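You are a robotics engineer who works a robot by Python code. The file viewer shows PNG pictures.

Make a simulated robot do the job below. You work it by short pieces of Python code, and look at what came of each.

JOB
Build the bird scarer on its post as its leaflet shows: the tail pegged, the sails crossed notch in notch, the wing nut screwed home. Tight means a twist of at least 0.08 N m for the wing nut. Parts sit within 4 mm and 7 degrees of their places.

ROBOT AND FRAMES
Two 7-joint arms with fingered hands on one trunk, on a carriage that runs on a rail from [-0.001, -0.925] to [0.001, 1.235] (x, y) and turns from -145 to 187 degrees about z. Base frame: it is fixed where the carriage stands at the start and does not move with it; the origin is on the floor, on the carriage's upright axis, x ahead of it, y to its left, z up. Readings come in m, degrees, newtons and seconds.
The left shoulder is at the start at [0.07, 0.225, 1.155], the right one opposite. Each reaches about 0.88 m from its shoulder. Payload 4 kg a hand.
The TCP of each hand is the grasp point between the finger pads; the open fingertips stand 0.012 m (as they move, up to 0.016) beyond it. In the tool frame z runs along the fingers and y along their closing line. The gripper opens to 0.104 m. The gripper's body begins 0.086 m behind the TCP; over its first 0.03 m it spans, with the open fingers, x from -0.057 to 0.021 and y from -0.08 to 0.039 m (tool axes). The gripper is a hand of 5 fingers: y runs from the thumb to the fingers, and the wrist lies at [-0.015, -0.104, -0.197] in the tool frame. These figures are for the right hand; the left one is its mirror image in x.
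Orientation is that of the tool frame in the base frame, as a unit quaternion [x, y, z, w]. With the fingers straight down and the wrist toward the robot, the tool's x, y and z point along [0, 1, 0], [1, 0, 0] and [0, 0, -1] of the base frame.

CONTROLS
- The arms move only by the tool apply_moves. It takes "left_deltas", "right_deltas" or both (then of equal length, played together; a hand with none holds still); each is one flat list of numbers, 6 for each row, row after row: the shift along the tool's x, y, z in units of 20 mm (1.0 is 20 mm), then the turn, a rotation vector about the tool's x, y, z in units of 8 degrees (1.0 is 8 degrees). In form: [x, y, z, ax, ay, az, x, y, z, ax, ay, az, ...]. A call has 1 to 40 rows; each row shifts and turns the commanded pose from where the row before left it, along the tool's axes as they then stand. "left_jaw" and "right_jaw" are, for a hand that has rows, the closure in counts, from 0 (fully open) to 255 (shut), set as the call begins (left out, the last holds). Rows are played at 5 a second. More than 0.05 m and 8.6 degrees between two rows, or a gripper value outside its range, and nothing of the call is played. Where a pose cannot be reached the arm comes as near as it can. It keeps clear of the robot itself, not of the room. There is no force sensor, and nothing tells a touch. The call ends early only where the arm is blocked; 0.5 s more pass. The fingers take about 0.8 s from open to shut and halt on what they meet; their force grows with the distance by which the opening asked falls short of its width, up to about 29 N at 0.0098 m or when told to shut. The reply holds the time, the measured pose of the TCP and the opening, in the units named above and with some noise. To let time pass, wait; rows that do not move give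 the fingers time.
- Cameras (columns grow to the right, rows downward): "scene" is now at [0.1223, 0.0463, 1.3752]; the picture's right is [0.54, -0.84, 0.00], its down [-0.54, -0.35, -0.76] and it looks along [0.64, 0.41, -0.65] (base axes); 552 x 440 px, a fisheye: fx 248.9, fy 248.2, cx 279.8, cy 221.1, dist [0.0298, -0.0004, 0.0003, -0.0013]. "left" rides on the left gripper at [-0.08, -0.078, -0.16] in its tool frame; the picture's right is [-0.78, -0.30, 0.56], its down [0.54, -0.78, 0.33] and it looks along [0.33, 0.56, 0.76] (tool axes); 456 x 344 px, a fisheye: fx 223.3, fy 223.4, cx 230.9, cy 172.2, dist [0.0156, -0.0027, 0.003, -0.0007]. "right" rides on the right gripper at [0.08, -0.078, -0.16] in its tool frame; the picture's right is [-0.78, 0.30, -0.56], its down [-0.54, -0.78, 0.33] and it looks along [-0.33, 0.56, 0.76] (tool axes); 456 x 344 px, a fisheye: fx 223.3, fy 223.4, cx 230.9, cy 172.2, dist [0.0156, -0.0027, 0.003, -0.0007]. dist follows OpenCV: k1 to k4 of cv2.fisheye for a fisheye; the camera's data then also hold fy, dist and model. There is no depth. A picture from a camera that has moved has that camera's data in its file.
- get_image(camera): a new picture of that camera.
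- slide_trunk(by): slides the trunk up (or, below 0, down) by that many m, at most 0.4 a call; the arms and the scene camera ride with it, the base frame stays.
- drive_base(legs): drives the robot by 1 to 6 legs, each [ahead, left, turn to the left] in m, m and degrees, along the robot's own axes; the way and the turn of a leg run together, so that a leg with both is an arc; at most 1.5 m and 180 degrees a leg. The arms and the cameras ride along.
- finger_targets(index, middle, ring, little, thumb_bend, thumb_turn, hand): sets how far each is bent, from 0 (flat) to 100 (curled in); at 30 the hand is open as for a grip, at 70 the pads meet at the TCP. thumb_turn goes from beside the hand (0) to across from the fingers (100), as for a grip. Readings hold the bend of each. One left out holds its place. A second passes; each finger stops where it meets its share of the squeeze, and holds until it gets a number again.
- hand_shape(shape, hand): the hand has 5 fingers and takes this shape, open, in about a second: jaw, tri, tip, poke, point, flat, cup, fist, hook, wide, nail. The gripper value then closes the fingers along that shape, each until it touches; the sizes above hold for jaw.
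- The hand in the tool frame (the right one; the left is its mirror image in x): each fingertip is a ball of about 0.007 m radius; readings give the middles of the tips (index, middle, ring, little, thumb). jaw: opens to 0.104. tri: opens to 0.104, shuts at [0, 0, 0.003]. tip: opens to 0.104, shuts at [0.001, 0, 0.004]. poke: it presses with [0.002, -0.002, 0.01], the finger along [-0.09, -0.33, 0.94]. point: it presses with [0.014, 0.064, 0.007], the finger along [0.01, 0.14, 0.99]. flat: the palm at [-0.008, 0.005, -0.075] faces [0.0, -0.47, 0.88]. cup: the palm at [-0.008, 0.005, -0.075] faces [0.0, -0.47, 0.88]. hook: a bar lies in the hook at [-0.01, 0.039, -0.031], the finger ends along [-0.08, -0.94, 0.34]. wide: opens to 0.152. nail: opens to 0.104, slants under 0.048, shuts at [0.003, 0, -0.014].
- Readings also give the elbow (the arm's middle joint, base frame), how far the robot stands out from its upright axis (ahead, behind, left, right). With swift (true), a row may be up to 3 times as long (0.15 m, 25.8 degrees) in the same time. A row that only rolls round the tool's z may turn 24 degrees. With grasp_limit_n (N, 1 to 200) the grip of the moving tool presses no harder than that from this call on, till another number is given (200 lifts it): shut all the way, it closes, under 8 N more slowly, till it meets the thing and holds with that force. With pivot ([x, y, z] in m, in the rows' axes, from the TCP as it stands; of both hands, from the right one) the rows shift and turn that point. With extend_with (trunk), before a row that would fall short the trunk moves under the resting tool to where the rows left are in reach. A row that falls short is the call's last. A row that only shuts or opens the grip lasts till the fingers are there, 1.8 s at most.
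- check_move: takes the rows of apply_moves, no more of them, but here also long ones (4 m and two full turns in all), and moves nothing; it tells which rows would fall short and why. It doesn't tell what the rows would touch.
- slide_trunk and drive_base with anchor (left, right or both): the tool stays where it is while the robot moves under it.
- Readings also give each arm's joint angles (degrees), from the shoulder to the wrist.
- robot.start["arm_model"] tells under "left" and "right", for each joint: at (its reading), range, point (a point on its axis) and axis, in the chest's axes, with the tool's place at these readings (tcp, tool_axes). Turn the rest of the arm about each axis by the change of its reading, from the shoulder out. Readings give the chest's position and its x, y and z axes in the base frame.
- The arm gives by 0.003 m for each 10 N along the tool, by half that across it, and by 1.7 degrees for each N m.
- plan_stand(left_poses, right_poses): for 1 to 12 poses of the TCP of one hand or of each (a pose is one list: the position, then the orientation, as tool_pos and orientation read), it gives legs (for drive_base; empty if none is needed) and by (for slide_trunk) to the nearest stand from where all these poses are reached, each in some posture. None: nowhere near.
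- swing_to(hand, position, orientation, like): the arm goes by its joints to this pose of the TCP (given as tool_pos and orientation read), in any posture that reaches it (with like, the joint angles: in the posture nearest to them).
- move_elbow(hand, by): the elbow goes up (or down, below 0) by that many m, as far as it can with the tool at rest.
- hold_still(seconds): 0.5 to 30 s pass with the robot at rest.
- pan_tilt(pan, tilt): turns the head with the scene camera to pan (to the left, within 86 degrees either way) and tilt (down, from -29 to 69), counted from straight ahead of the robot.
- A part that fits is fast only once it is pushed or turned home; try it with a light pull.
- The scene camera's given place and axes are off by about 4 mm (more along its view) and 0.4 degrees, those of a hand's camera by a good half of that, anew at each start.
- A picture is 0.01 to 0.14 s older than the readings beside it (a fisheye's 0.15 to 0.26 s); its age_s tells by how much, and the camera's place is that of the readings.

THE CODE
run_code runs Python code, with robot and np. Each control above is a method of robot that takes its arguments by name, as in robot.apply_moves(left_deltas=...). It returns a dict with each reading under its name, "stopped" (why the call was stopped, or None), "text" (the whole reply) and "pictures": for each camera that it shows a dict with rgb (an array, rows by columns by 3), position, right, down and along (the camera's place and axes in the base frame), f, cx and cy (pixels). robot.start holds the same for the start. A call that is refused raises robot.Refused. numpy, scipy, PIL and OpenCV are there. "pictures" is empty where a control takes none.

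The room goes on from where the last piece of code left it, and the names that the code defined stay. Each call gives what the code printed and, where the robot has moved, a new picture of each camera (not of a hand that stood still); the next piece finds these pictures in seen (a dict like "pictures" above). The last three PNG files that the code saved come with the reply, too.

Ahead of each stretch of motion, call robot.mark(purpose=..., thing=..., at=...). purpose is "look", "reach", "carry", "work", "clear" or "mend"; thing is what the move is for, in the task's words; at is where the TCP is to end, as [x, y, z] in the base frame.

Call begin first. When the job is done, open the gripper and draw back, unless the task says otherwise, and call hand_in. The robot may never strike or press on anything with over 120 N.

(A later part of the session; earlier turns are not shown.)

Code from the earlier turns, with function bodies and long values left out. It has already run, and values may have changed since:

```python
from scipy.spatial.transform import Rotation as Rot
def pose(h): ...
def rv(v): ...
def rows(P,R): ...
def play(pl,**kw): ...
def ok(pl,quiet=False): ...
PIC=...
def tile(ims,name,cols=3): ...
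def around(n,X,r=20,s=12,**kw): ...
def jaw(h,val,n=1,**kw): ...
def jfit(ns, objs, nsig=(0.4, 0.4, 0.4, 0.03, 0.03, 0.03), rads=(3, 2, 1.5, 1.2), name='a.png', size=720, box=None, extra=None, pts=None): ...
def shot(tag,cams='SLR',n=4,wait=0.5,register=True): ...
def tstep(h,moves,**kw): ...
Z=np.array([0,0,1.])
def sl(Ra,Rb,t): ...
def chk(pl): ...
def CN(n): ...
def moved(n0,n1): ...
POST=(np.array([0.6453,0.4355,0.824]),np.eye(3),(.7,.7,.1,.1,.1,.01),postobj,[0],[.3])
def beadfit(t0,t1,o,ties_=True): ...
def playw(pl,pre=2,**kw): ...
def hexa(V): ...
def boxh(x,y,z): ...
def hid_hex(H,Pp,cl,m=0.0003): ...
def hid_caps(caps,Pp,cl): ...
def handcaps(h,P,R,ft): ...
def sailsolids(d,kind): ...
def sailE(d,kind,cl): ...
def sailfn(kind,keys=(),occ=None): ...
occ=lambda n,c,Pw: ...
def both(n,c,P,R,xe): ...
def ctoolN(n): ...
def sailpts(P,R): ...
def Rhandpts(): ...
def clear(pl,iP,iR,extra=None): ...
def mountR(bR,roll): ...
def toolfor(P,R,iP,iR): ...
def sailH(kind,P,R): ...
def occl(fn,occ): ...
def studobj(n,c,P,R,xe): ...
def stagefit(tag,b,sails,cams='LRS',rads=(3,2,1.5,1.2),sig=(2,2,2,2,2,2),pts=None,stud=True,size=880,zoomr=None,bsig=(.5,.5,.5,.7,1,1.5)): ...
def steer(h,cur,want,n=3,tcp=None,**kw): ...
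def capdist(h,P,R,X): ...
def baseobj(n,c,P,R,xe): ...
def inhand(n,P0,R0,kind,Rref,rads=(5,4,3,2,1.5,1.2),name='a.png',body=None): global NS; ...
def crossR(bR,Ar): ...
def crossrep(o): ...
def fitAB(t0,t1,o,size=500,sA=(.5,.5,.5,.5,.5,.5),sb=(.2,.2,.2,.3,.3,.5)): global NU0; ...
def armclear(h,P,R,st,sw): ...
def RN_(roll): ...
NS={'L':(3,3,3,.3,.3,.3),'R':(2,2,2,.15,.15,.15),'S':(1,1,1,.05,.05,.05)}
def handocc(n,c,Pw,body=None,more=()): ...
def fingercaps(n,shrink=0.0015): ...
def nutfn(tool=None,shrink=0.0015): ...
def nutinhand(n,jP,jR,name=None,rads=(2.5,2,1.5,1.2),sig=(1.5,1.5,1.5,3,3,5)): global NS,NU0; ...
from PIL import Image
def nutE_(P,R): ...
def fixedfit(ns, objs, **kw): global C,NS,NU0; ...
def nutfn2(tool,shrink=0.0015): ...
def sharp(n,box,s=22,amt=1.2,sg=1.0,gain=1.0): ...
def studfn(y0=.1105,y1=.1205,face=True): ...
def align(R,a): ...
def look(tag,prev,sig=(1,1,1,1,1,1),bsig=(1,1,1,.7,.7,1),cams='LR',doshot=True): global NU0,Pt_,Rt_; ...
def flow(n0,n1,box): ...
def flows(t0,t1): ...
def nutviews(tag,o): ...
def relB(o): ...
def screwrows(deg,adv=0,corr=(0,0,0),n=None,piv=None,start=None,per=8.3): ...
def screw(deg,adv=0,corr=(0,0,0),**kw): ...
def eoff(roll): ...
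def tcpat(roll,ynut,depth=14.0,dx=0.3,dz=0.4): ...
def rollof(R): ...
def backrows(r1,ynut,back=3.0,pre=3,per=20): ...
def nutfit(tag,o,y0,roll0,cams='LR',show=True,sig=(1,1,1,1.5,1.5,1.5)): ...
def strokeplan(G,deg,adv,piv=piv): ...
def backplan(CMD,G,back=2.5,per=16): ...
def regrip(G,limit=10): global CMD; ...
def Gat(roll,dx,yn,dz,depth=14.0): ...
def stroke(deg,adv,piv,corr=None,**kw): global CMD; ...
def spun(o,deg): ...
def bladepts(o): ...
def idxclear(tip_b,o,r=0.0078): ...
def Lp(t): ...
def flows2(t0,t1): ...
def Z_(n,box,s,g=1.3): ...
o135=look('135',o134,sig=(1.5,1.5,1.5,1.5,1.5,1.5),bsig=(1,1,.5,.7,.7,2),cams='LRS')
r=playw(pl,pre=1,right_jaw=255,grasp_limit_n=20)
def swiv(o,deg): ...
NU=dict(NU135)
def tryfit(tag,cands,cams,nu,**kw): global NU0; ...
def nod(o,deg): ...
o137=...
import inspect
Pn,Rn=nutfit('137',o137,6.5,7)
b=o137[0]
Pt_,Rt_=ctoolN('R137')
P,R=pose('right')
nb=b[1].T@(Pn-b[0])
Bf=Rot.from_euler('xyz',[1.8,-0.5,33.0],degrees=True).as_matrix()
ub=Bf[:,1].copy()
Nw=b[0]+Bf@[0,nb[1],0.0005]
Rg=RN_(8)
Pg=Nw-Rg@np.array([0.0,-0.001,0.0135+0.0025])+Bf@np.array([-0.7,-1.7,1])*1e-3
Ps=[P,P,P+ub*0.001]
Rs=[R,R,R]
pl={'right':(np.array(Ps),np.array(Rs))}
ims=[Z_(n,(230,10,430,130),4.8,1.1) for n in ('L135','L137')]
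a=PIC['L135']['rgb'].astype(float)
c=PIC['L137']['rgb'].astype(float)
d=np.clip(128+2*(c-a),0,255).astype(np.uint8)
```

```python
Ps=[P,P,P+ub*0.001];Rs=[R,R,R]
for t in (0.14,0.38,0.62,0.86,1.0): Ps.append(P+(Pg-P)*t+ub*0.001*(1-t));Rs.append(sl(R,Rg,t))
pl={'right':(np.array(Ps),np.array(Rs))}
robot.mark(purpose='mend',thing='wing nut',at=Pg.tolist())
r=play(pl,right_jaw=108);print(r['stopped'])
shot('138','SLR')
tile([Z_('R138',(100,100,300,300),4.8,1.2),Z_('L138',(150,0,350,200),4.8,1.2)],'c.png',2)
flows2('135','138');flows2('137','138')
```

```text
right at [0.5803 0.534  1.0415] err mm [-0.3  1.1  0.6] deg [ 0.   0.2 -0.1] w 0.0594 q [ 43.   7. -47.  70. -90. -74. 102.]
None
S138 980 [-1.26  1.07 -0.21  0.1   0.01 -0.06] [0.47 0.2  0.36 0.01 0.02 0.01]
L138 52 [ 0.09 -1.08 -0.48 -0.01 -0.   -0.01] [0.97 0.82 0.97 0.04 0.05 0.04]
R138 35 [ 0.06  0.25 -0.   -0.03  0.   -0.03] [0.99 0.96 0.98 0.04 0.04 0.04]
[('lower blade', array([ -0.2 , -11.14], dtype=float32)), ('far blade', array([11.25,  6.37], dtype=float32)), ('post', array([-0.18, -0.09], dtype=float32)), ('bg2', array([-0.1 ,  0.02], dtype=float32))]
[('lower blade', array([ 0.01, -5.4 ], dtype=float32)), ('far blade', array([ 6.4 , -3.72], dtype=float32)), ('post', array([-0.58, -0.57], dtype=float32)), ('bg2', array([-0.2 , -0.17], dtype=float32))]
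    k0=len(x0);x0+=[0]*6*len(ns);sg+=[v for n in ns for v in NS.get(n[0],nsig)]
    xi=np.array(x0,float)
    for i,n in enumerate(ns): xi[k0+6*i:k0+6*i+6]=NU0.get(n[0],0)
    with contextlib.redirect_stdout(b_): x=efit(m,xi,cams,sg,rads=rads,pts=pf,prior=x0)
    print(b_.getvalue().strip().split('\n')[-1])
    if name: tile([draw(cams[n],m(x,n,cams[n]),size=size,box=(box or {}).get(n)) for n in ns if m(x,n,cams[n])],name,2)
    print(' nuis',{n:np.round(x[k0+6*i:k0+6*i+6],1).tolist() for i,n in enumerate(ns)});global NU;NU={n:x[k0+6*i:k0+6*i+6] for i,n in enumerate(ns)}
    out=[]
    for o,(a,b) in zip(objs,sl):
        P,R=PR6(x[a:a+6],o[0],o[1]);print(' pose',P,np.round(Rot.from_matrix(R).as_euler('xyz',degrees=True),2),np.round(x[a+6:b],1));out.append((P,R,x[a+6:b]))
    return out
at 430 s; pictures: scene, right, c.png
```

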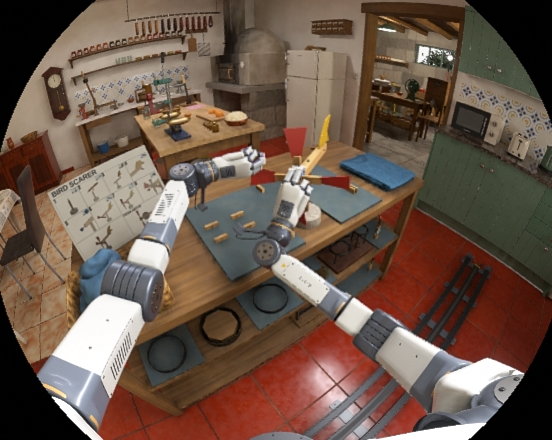

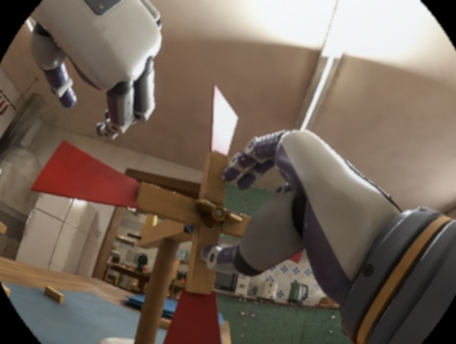

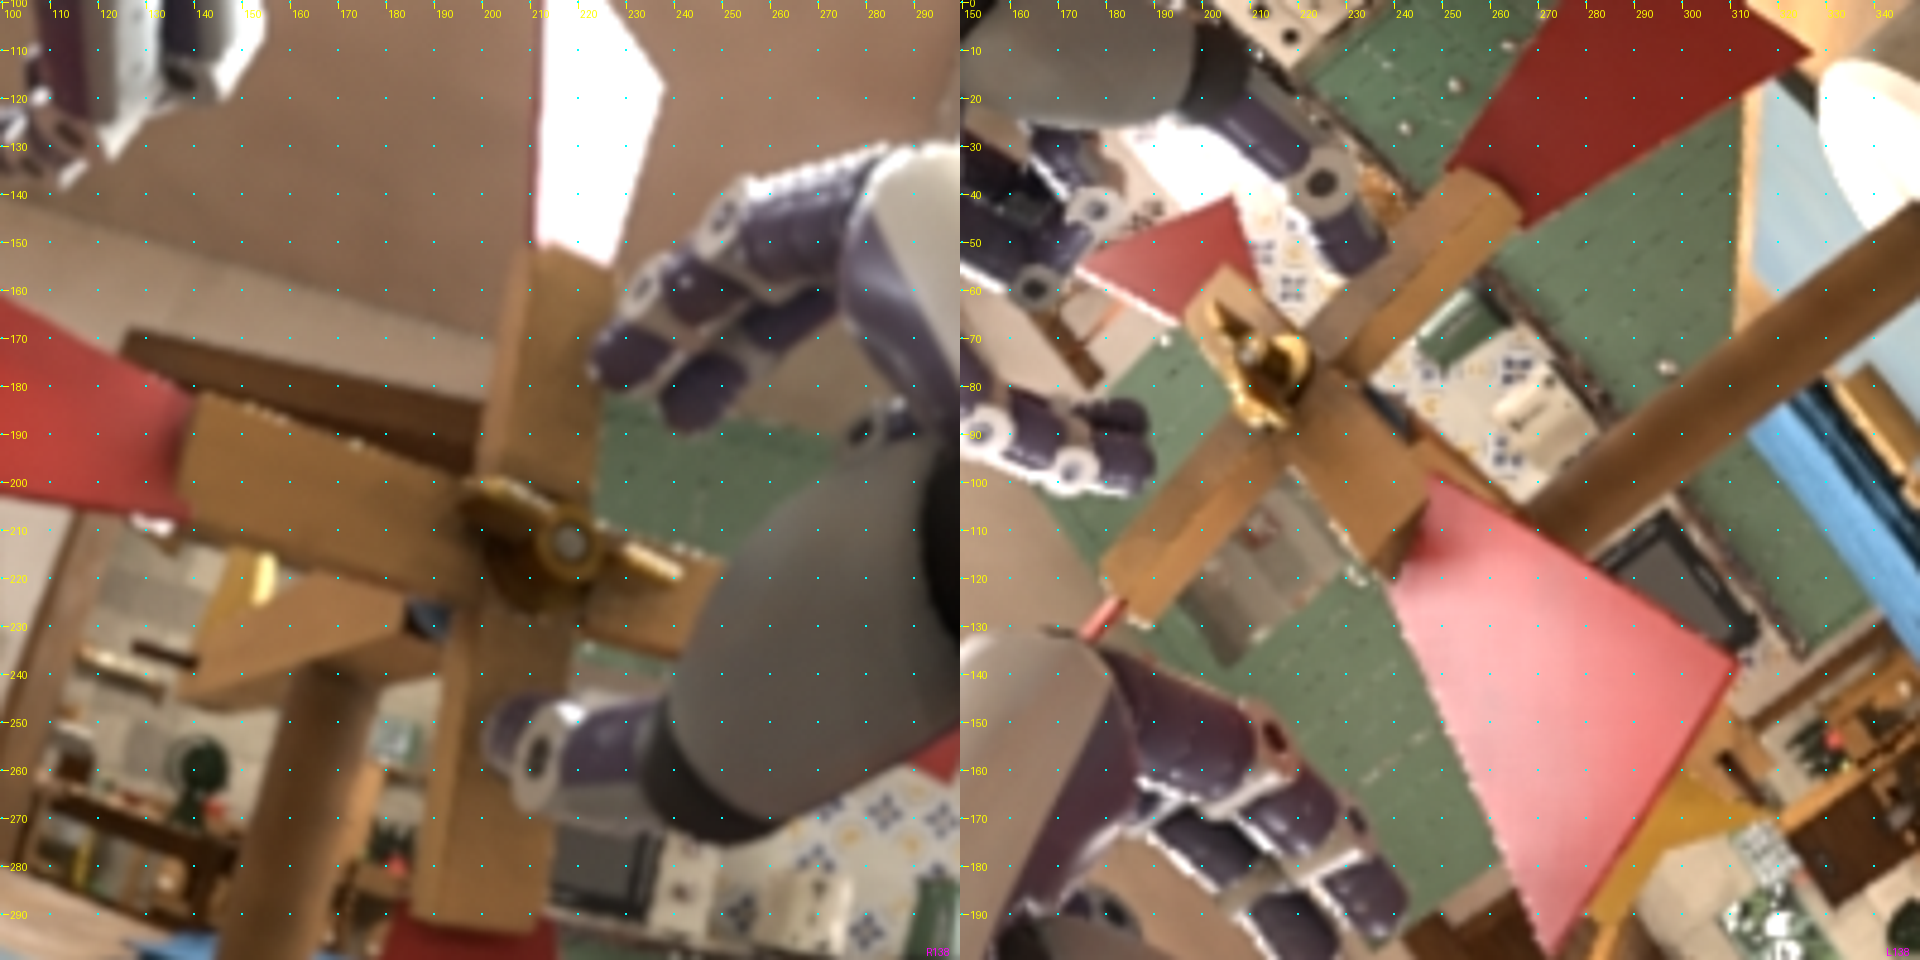

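```python
print(NS, POST)
Pq,Rq=pose('right')
base=[(o135[0][0],o135[0][1]),(o135[1][0],o135[1][1]),(o135[2][0],o135[2][1])]
def moved(o,yaw,pitch,spin):
    b0=o[0];Q=rv(Z*yaw)@rv(b0[1][:,0]*pitch);out=[(b0[0],Q@b0[1])]
    for s in o[1:3]:
        out.append((b0[0]+Q@(s[0]-b0[0]),Q@rv(b0[1][:,1]*spin)@s[1]))
    return out
for yaw,pitch,spin in ((-3,2,6),):
    NU0={}
    o138=tryfit('138',[moved(base,yaw,pitch,spin)],'LRS',{'L':np.zeros(6),'R':np.zeros(6),'S':np.zeros(6)},rads=(5,4,3,2,1.5,1.2),sig=(3,3,3,4,4,4),bsig=(3,3,2,2,2,3))
crossrep(o138)
```

```text
{'L': (3, 3, 3, 0.3, 0.3, 0.3), 'R': (2, 2, 2, 0.15, 0.15, 0.15), 'S': (1, 1, 1, 0.05, 0.05, 0.05)} (array([0.6453, 0.4355, 0.824 ]), array([[1., 0., 0.],
       [0., 1., 0.],
       [0., 0., 1.]]), (0.7, 0.7, 0.1, 0.1, 0.1, 0.01), <function postobj at 0x7f09aae18180>, [0], [0.3])
  L138 240 / 324 med 0.29;  R138 168 / 270 med 0.17;  S138 234 / 246 med 0.22;
 nuis {'L138': [0.6, -5.4, 0.8, -0.2, -0.6, 0.4], 'R138': [3.2, -3.9, -0.1, 0.0, 0.1, 0.1], 'S138': [1.4, 0.7, 0.1, 0.0, -0.0, 0.0]}
 pose [0.6466 0.4317 1.0348] [ 1.92 -0.37 31.18] []
 pose [0.5926 0.5193 1.0385] [-88.23   5.89  33.71] []
 pose [0.5892 0.5231 1.0389] [-75.46 -85.97  30.69] []
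 pose [0.6463 0.4347 0.824 ] [0.02 0.08 0.  ] [-0.3]
sail 0 centre in body mm [ -0.78 103.04   0.18] normal lean x,z [-2.34 -0.15] long axis deg -6.35 world -5.89
sail 1 centre in body mm [ -1.71 108.05   0.42] normal lean x,z [-13.87  -0.77] long axis deg 85.6 world 85.97
B in A frame mm [-0.75 -0.17  5.04] cross angle -91.87 lean [-11.45   1.9 ]
at 430 s; pictures: a.png
```

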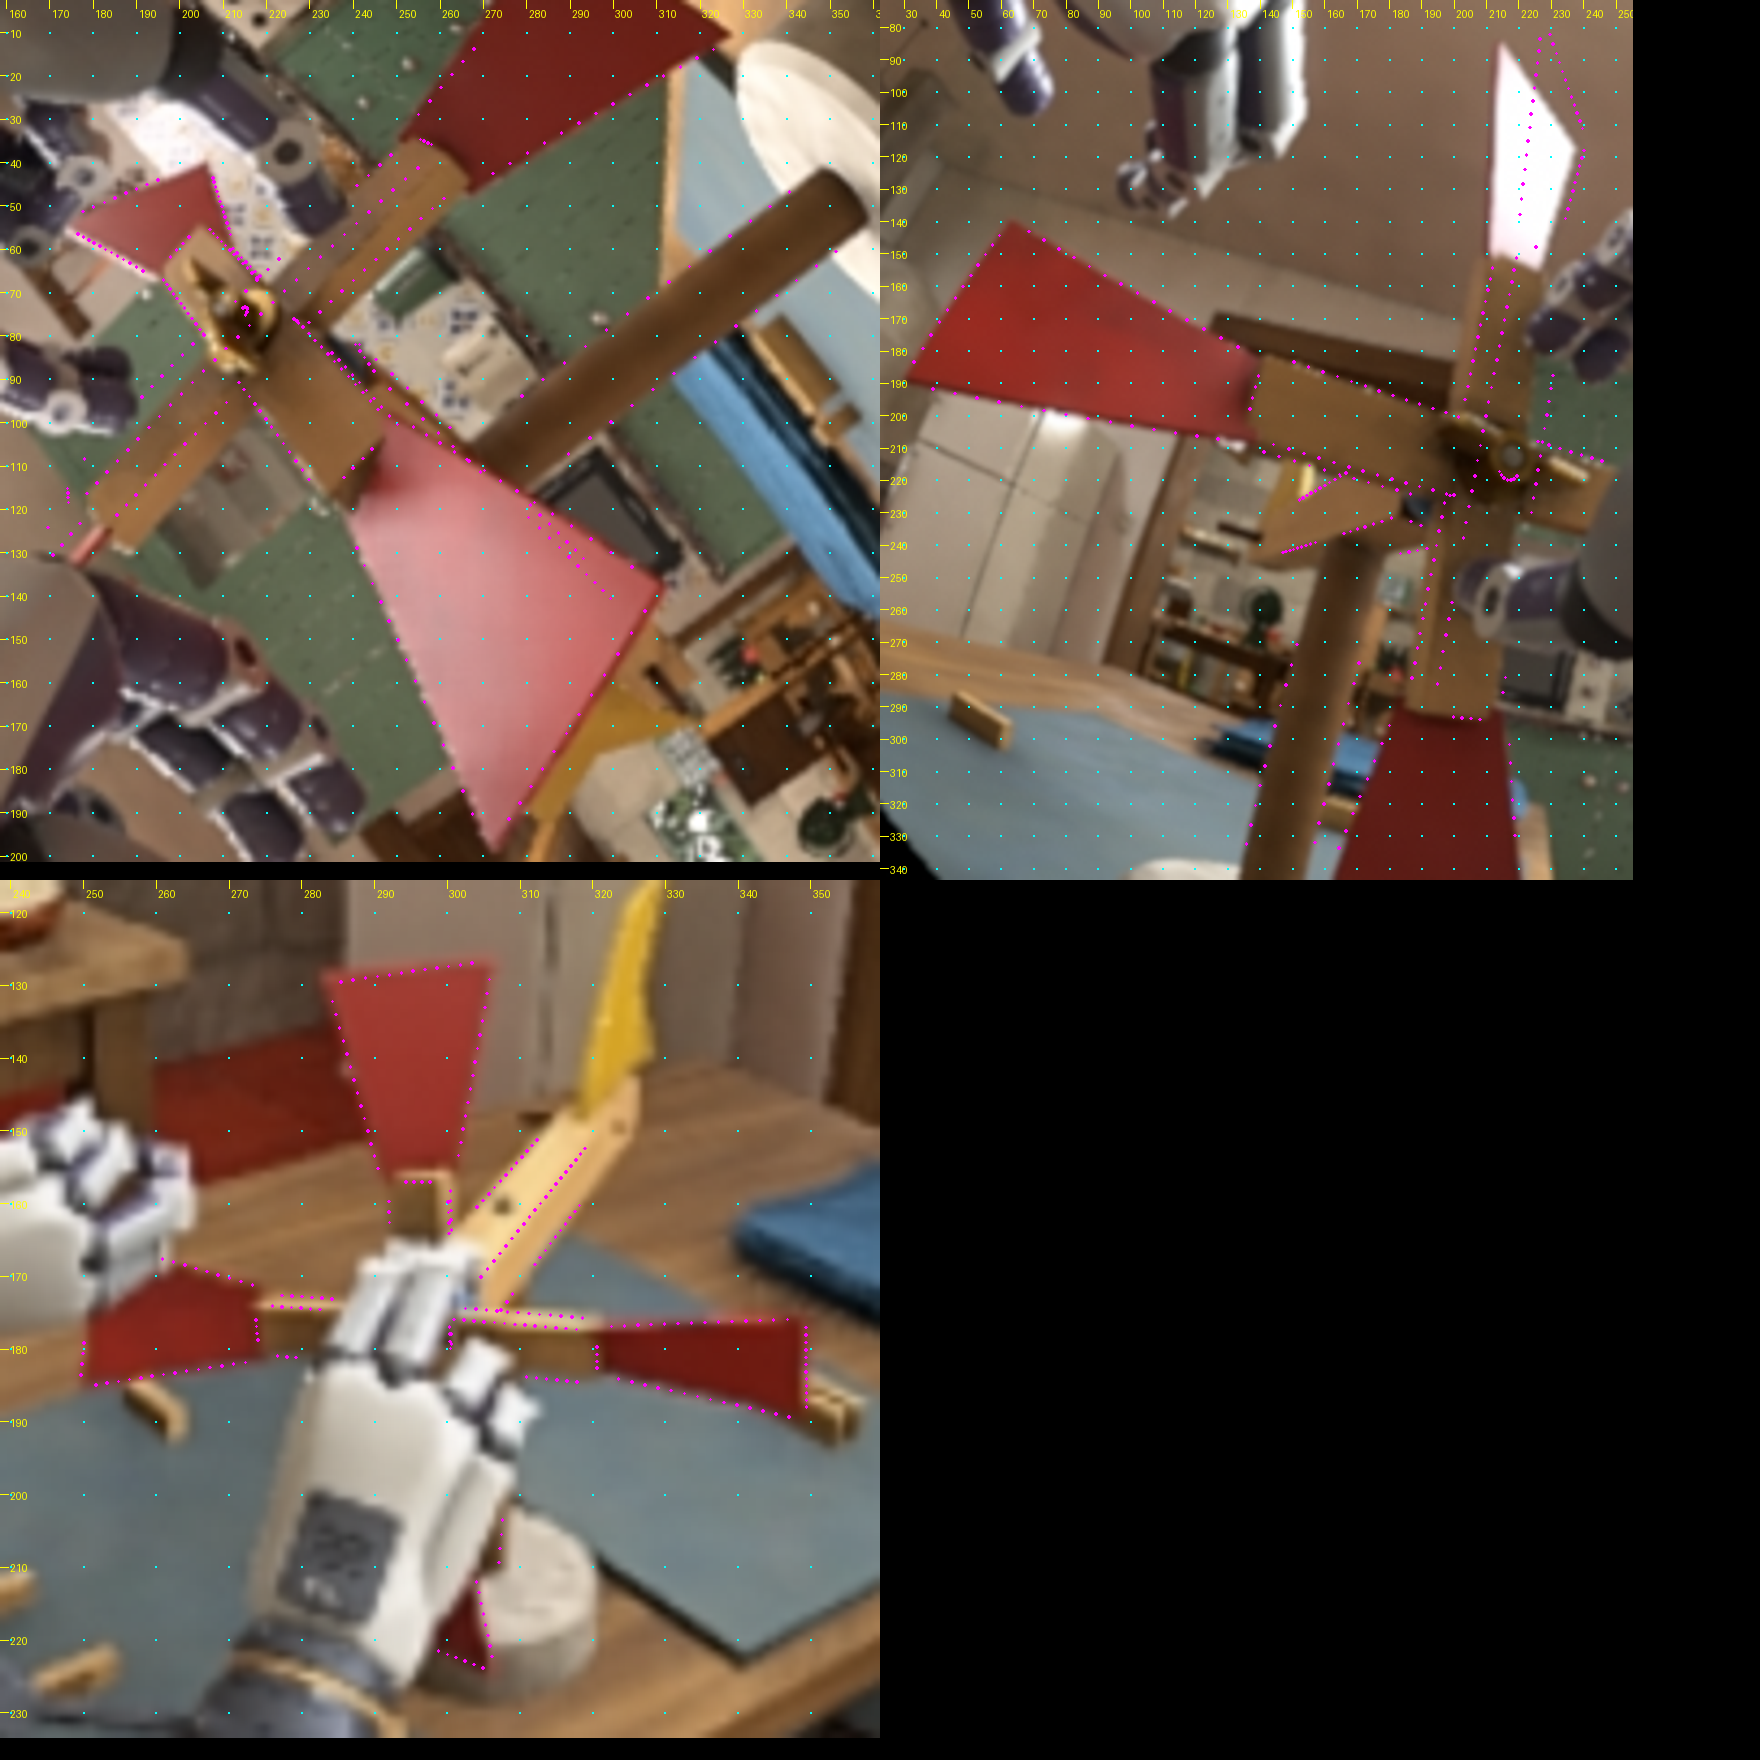

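```python
RAB=o135[1][1].T@o135[2][1];print(np.round(Rot.from_matrix(RAB).as_rotvec(degrees=True),1))
RAB0=rv(np.array([0,0,-90.]))
def asm(bP,bR,spin,y=0.1025):
    RA=bR@o135[0][1].T@o135[1][1]
    # exact: normal along body y
    RA=align(RA,bR[:,1]);RA=rv(bR[:,1]*(spin+np.degrees(np.arctan2(*(bR.T@RA)[[2,0],0]))))@RA
    c=bP+bR@[0,y,0];return [(bP,bR),(c,RA),(c,RA@RAB0)]
A=o138[1];bR=Rot.from_euler('xyz',[1.9,-0.4,32.5],degrees=True).as_matrix()
pre=asm(A[0]-bR@[0,.1025,0],bR,6)
print(np.degrees(np.arcsin(pre[1][1][2,0])))
nu={k:v for k,v in NU.items()}
o138=tryfit('138',[pre],'LRS',nu,rads=(3,2,1.5,1.2),sig=(1.5,1.5,1.5,1.5,1.5,1.5),bsig=(3,3,2,2,2,2))
crossrep(o138)
```

```text
[  1.   -0.  -91.1]
-5.596691621393839
  L138 279 / 293 med 0.21;  R138 246 / 266 med 0.21;  S138 241 / 248 med 0.2;
 nuis {'L138': [-0.5, -4.4, 3.1, 0.4, -0.2, 0.7], 'R138': [3.6, -4.4, -0.0, 0.0, -0.1, -0.0], 'S138': [2.2, -0.6, -0.8, -0.0, -0.0, 0.0]}
 pose [0.6472 0.4307 1.0352] [ 1.94  0.85 31.17] []
 pose [0.5927 0.5199 1.0382] [-88.3    5.98  33.69] []
 pose [0.5932 0.5197 1.0377] [-62.96 -83.99   7.32] []
 pose [0.6467 0.4343 0.824 ] [0.01 0.02 0.  ] [-0.3]
sail 0 centre in body mm [ -0.5  104.62  -0.5 ] normal lean x,z [-2.37 -0.28] long axis deg -5.22 world -5.98
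sail 1 centre in body mm [ -0.2  104.19  -0.99] normal lean x,z [-3.1   0.75] long axis deg 85.35 world 83.99
B in A frame mm [ 0.33  0.47 -0.44] cross angle -90.59 lean [-0.83 -0.96]
at 430 s; pictures: a.png
```

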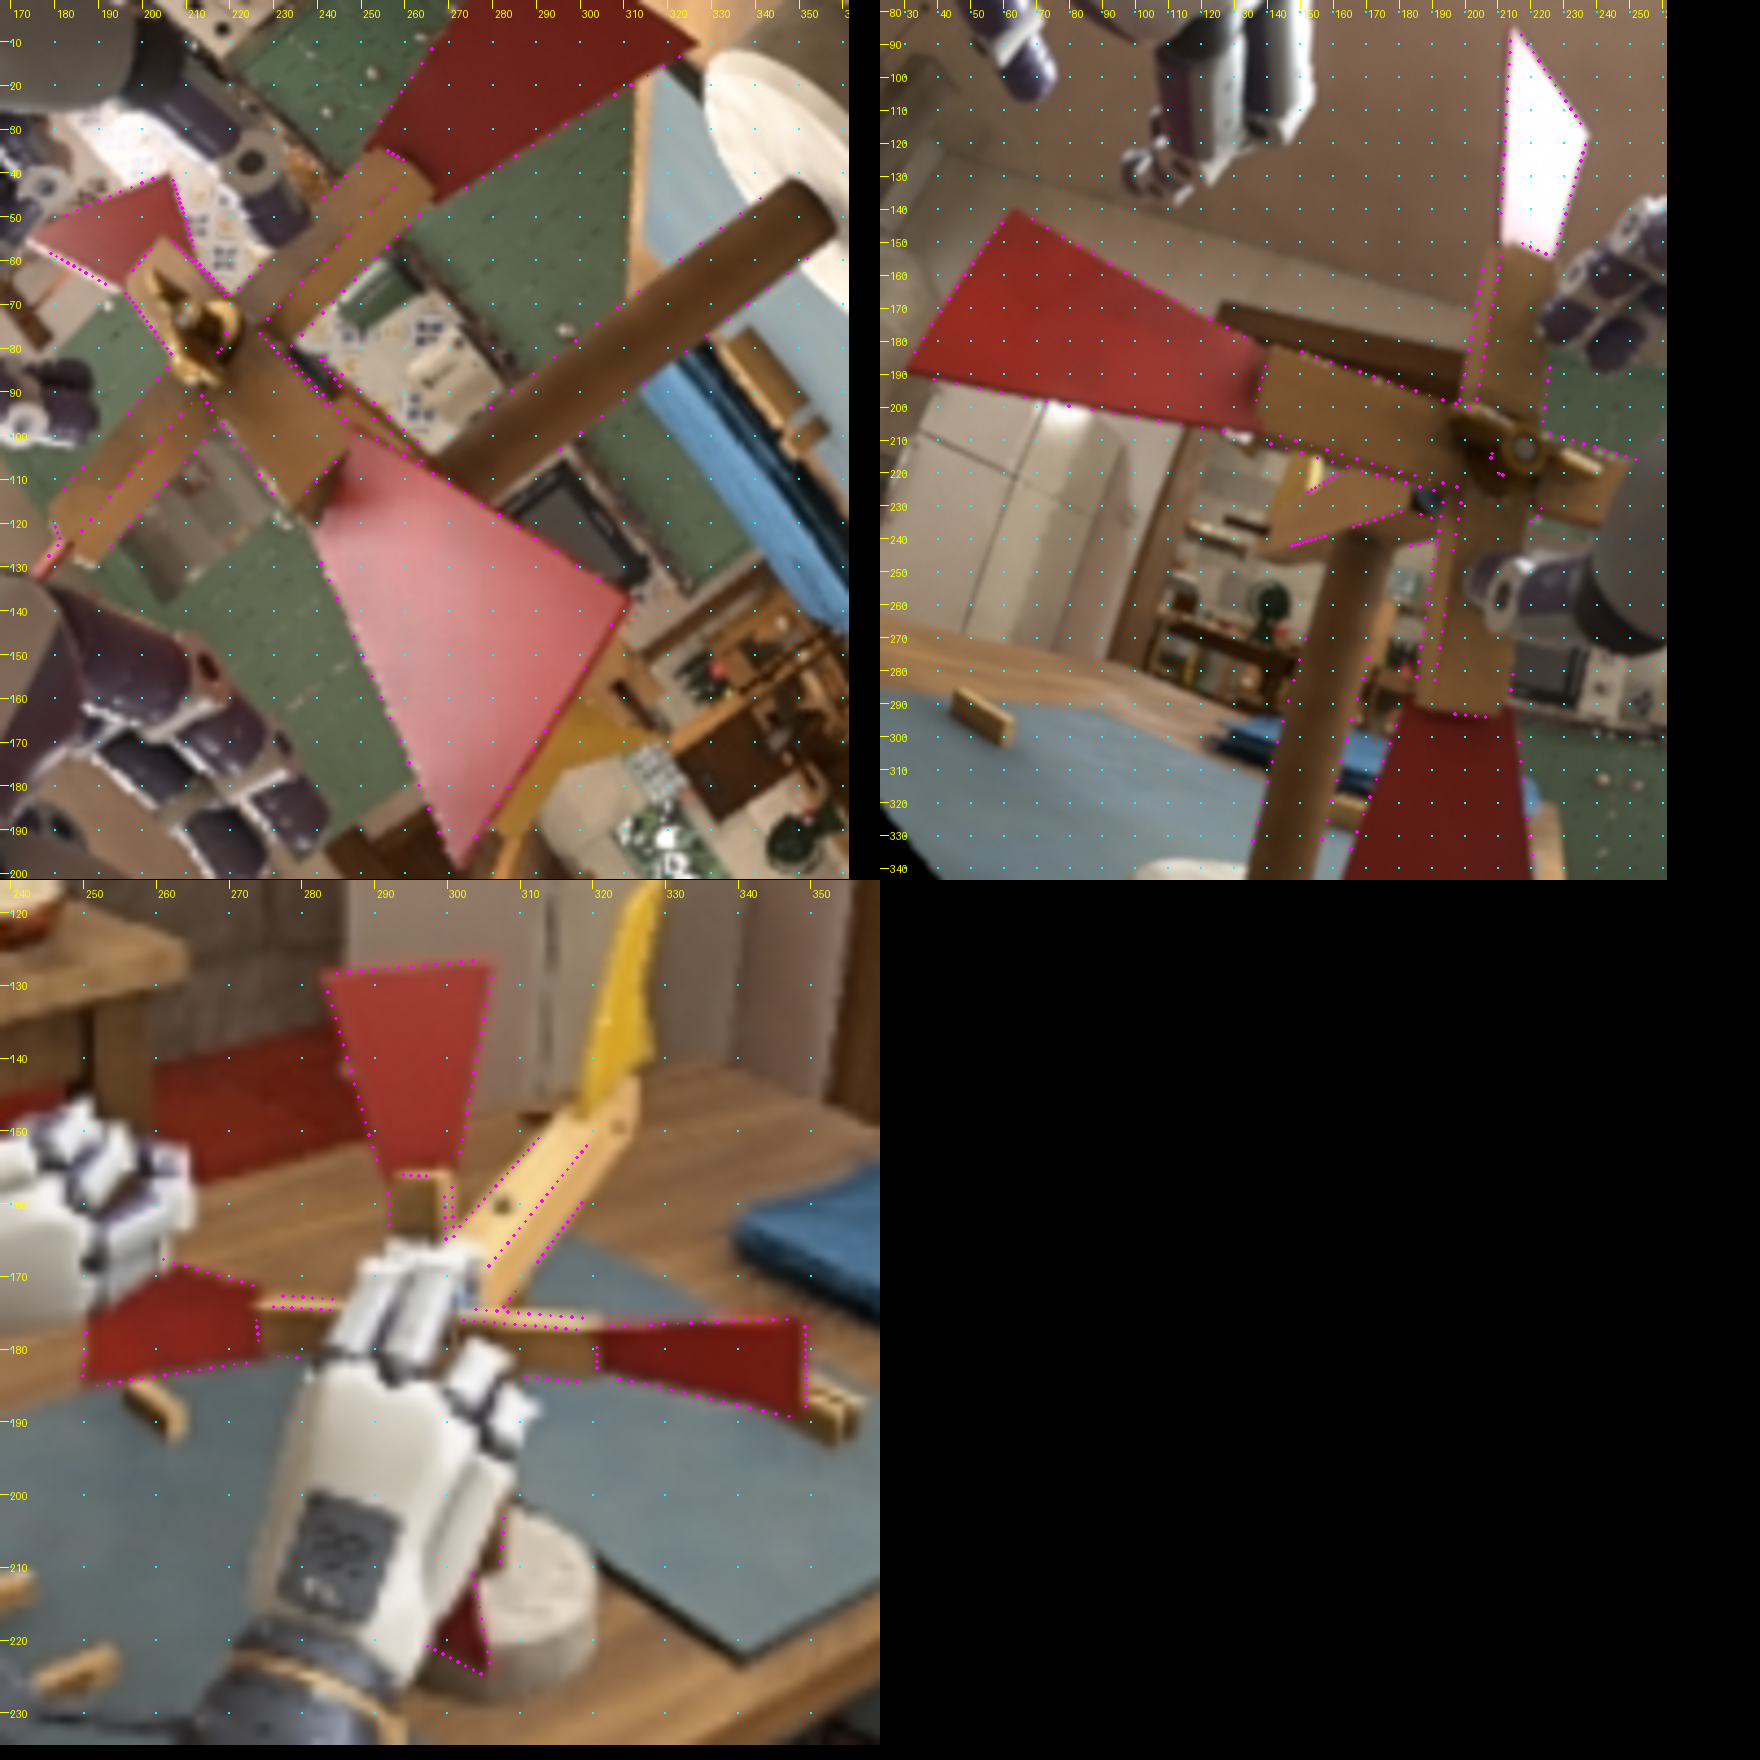

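```python
NU138=dict(NU);Pt_,Rt_=ctoolN('R138');P,R=pose('right');b=o138[0]
print('reading-true',np.round(b[1].T@(P-Pt_)*1000,1),np.round(Rot.from_matrix(R@Rt_.T).as_rotvec(degrees=True),1))
Pn,Rn=nutfit('138',o138,6.0,8)
print('axis pt in tool',np.round(Rt_.T@(o138[2][0]+b[1]@[0,.0067,.0005]-Pt_)*1000,1), 'tool roll',rollof(R), 'body axis in tool',np.round(np.degrees(Rt_.T@-b[1][:,1]),1))
```

```text
reading-true [ 1.7 -4.6 -0.7] [ 0.1 -0.1 -0. ]
  L138 117 / 134 med 0.34;  R138 113 / 138 med 0.44;
 nuis {'L138': [-0.0, 0.0, 0.1, -0.0, 0.0, -0.0], 'R138': [0.0, -0.0, -0.1, 0.0, 0.0, 0.0]}
 pose [0.5899 0.5252 1.0386] [-82.93  -5.46  29.23] []
nut from B centre [0.   6.47 0.73] lean [1.1 5.1] wing roll 5.7 | in tool [ 4.2 -3.8 17.4] [ 4.7 -3.5 -2. ]
axis pt in tool [ 4.1 -4.  17.2] tool roll 7.946588852128305 body axis in tool [-1.7  0.3 57.3]
at 430 s; pictures: b.png
```

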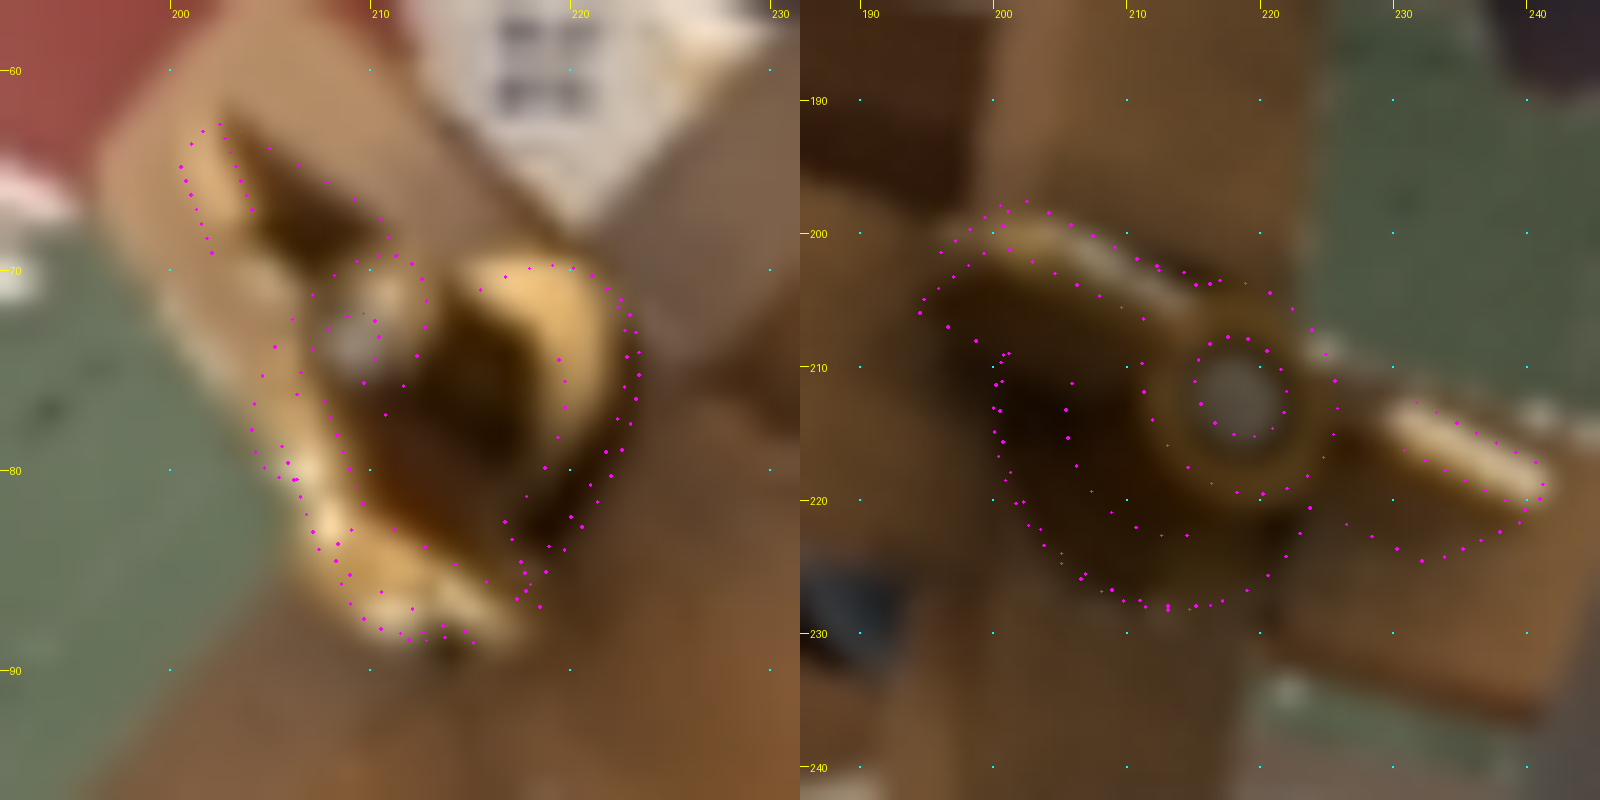

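```python
P,R=pose('right');d=np.array([4.7,-2.2,3.4])
robot.mark(purpose='mend',thing='wing nut',at=(P+R@d*1e-3).tolist())
tstep('right',[(d,(0,-0.8,-2),1)])
jaw('right',255,1,grasp_limit_n=20)
o139=look('139',o138,cams='LR',sig=(2,2,2,2,2,2),bsig=(1,1,1,1.5,1.5,1.5))
Pn,Rn=nutfit('139',o139,6.5,6)
print('tool roll',rollof(pose('right')[1]))
tile([around('R139',Pn,50,9,gain=1.4),around('L139',Pn,50,9,gain=1.4)],'c.png',2)
```

```text
right moved mm [ 5.9 -0.6 -1.1] at [0.5863 0.5336 1.0405] w 0.0594 t 430.7
right width 0.0091 [69.0, 66.0, 96.0, 97.0, 65.0, 100.0] [[9.5, 8.0, 4.2], [-8.8, 12.1, 3.9], [-25.1, -6.8, -56.8], [-36.4, -8.3, -62.8], [0.0, -12.8, 2.8]]
L139 30 [ 0.06 -0.75 -0.24 -0.02 -0.   -0.01] [0.97 0.74 0.96 0.04 0.05 0.04]
R139 36 [-0.65 -0.35  0.18 -0.06 -0.04 -0.09] [0.95 0.64 0.97 0.05 0.05 0.04]
  L139 234 / 241 med 0.29;  R139 231 / 253 med 0.19;
 nuis {'L139': [0.1, -4.3, 1.9, 0.0, -0.4, 0.7], 'R139': [4.0, -1.7, -0.5, -0.0, -0.0, -0.0]}
 pose [0.6471 0.4304 1.0352] [ 1.49  1.2  31.07] []
 pose [0.5915 0.5185 1.038 ] [-88.19   6.01  33.99] []
 pose [0.5923 0.5201 1.0382] [-59.82 -82.88   4.89] []
 pose [0.6461 0.4353 0.824 ] [ 0.   -0.02 -0.  ] [-0.2]
sail 0 centre in body mm [ -2.15 104.2    0.02] normal lean x,z [-2.76  0.26] long axis deg -4.88 world -6.01
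sail 1 centre in body mm [ -0.66 105.15   0.23] normal lean x,z [-3.87  2.  ] long axis deg 84.82 world 82.88
part in body frame mm [  0.92 109.64  -1.79] axis lean deg (x,z) [-3.55  3.89]
body moved (in its frame) tip mm [-0.05 -0.15 -0.91]
  L139 83 / 97 med 0.42;  R139 57 / 73 med 0.4;
 nuis {'L139': [-0.0, 0.1, 0.3, -0.0, 0.0, -0.0], 'R139': [0.0, -0.1, -0.3, 0.0, 0.0, 0.0]}
 pose [0.5888 0.5245 1.0383] [-82.28  -4.58  30.04] []
nut from B centre [-0.74  5.55 -0.08] lean [0.2 6.2] wing roll 4.8 | in tool [-1.2 -2.5 13.1] [ 5.9 -2.2 -1.2]
tool roll 6.038468648958359
at 434 s; pictures: scene, right, a.png, b.png, c.png
```

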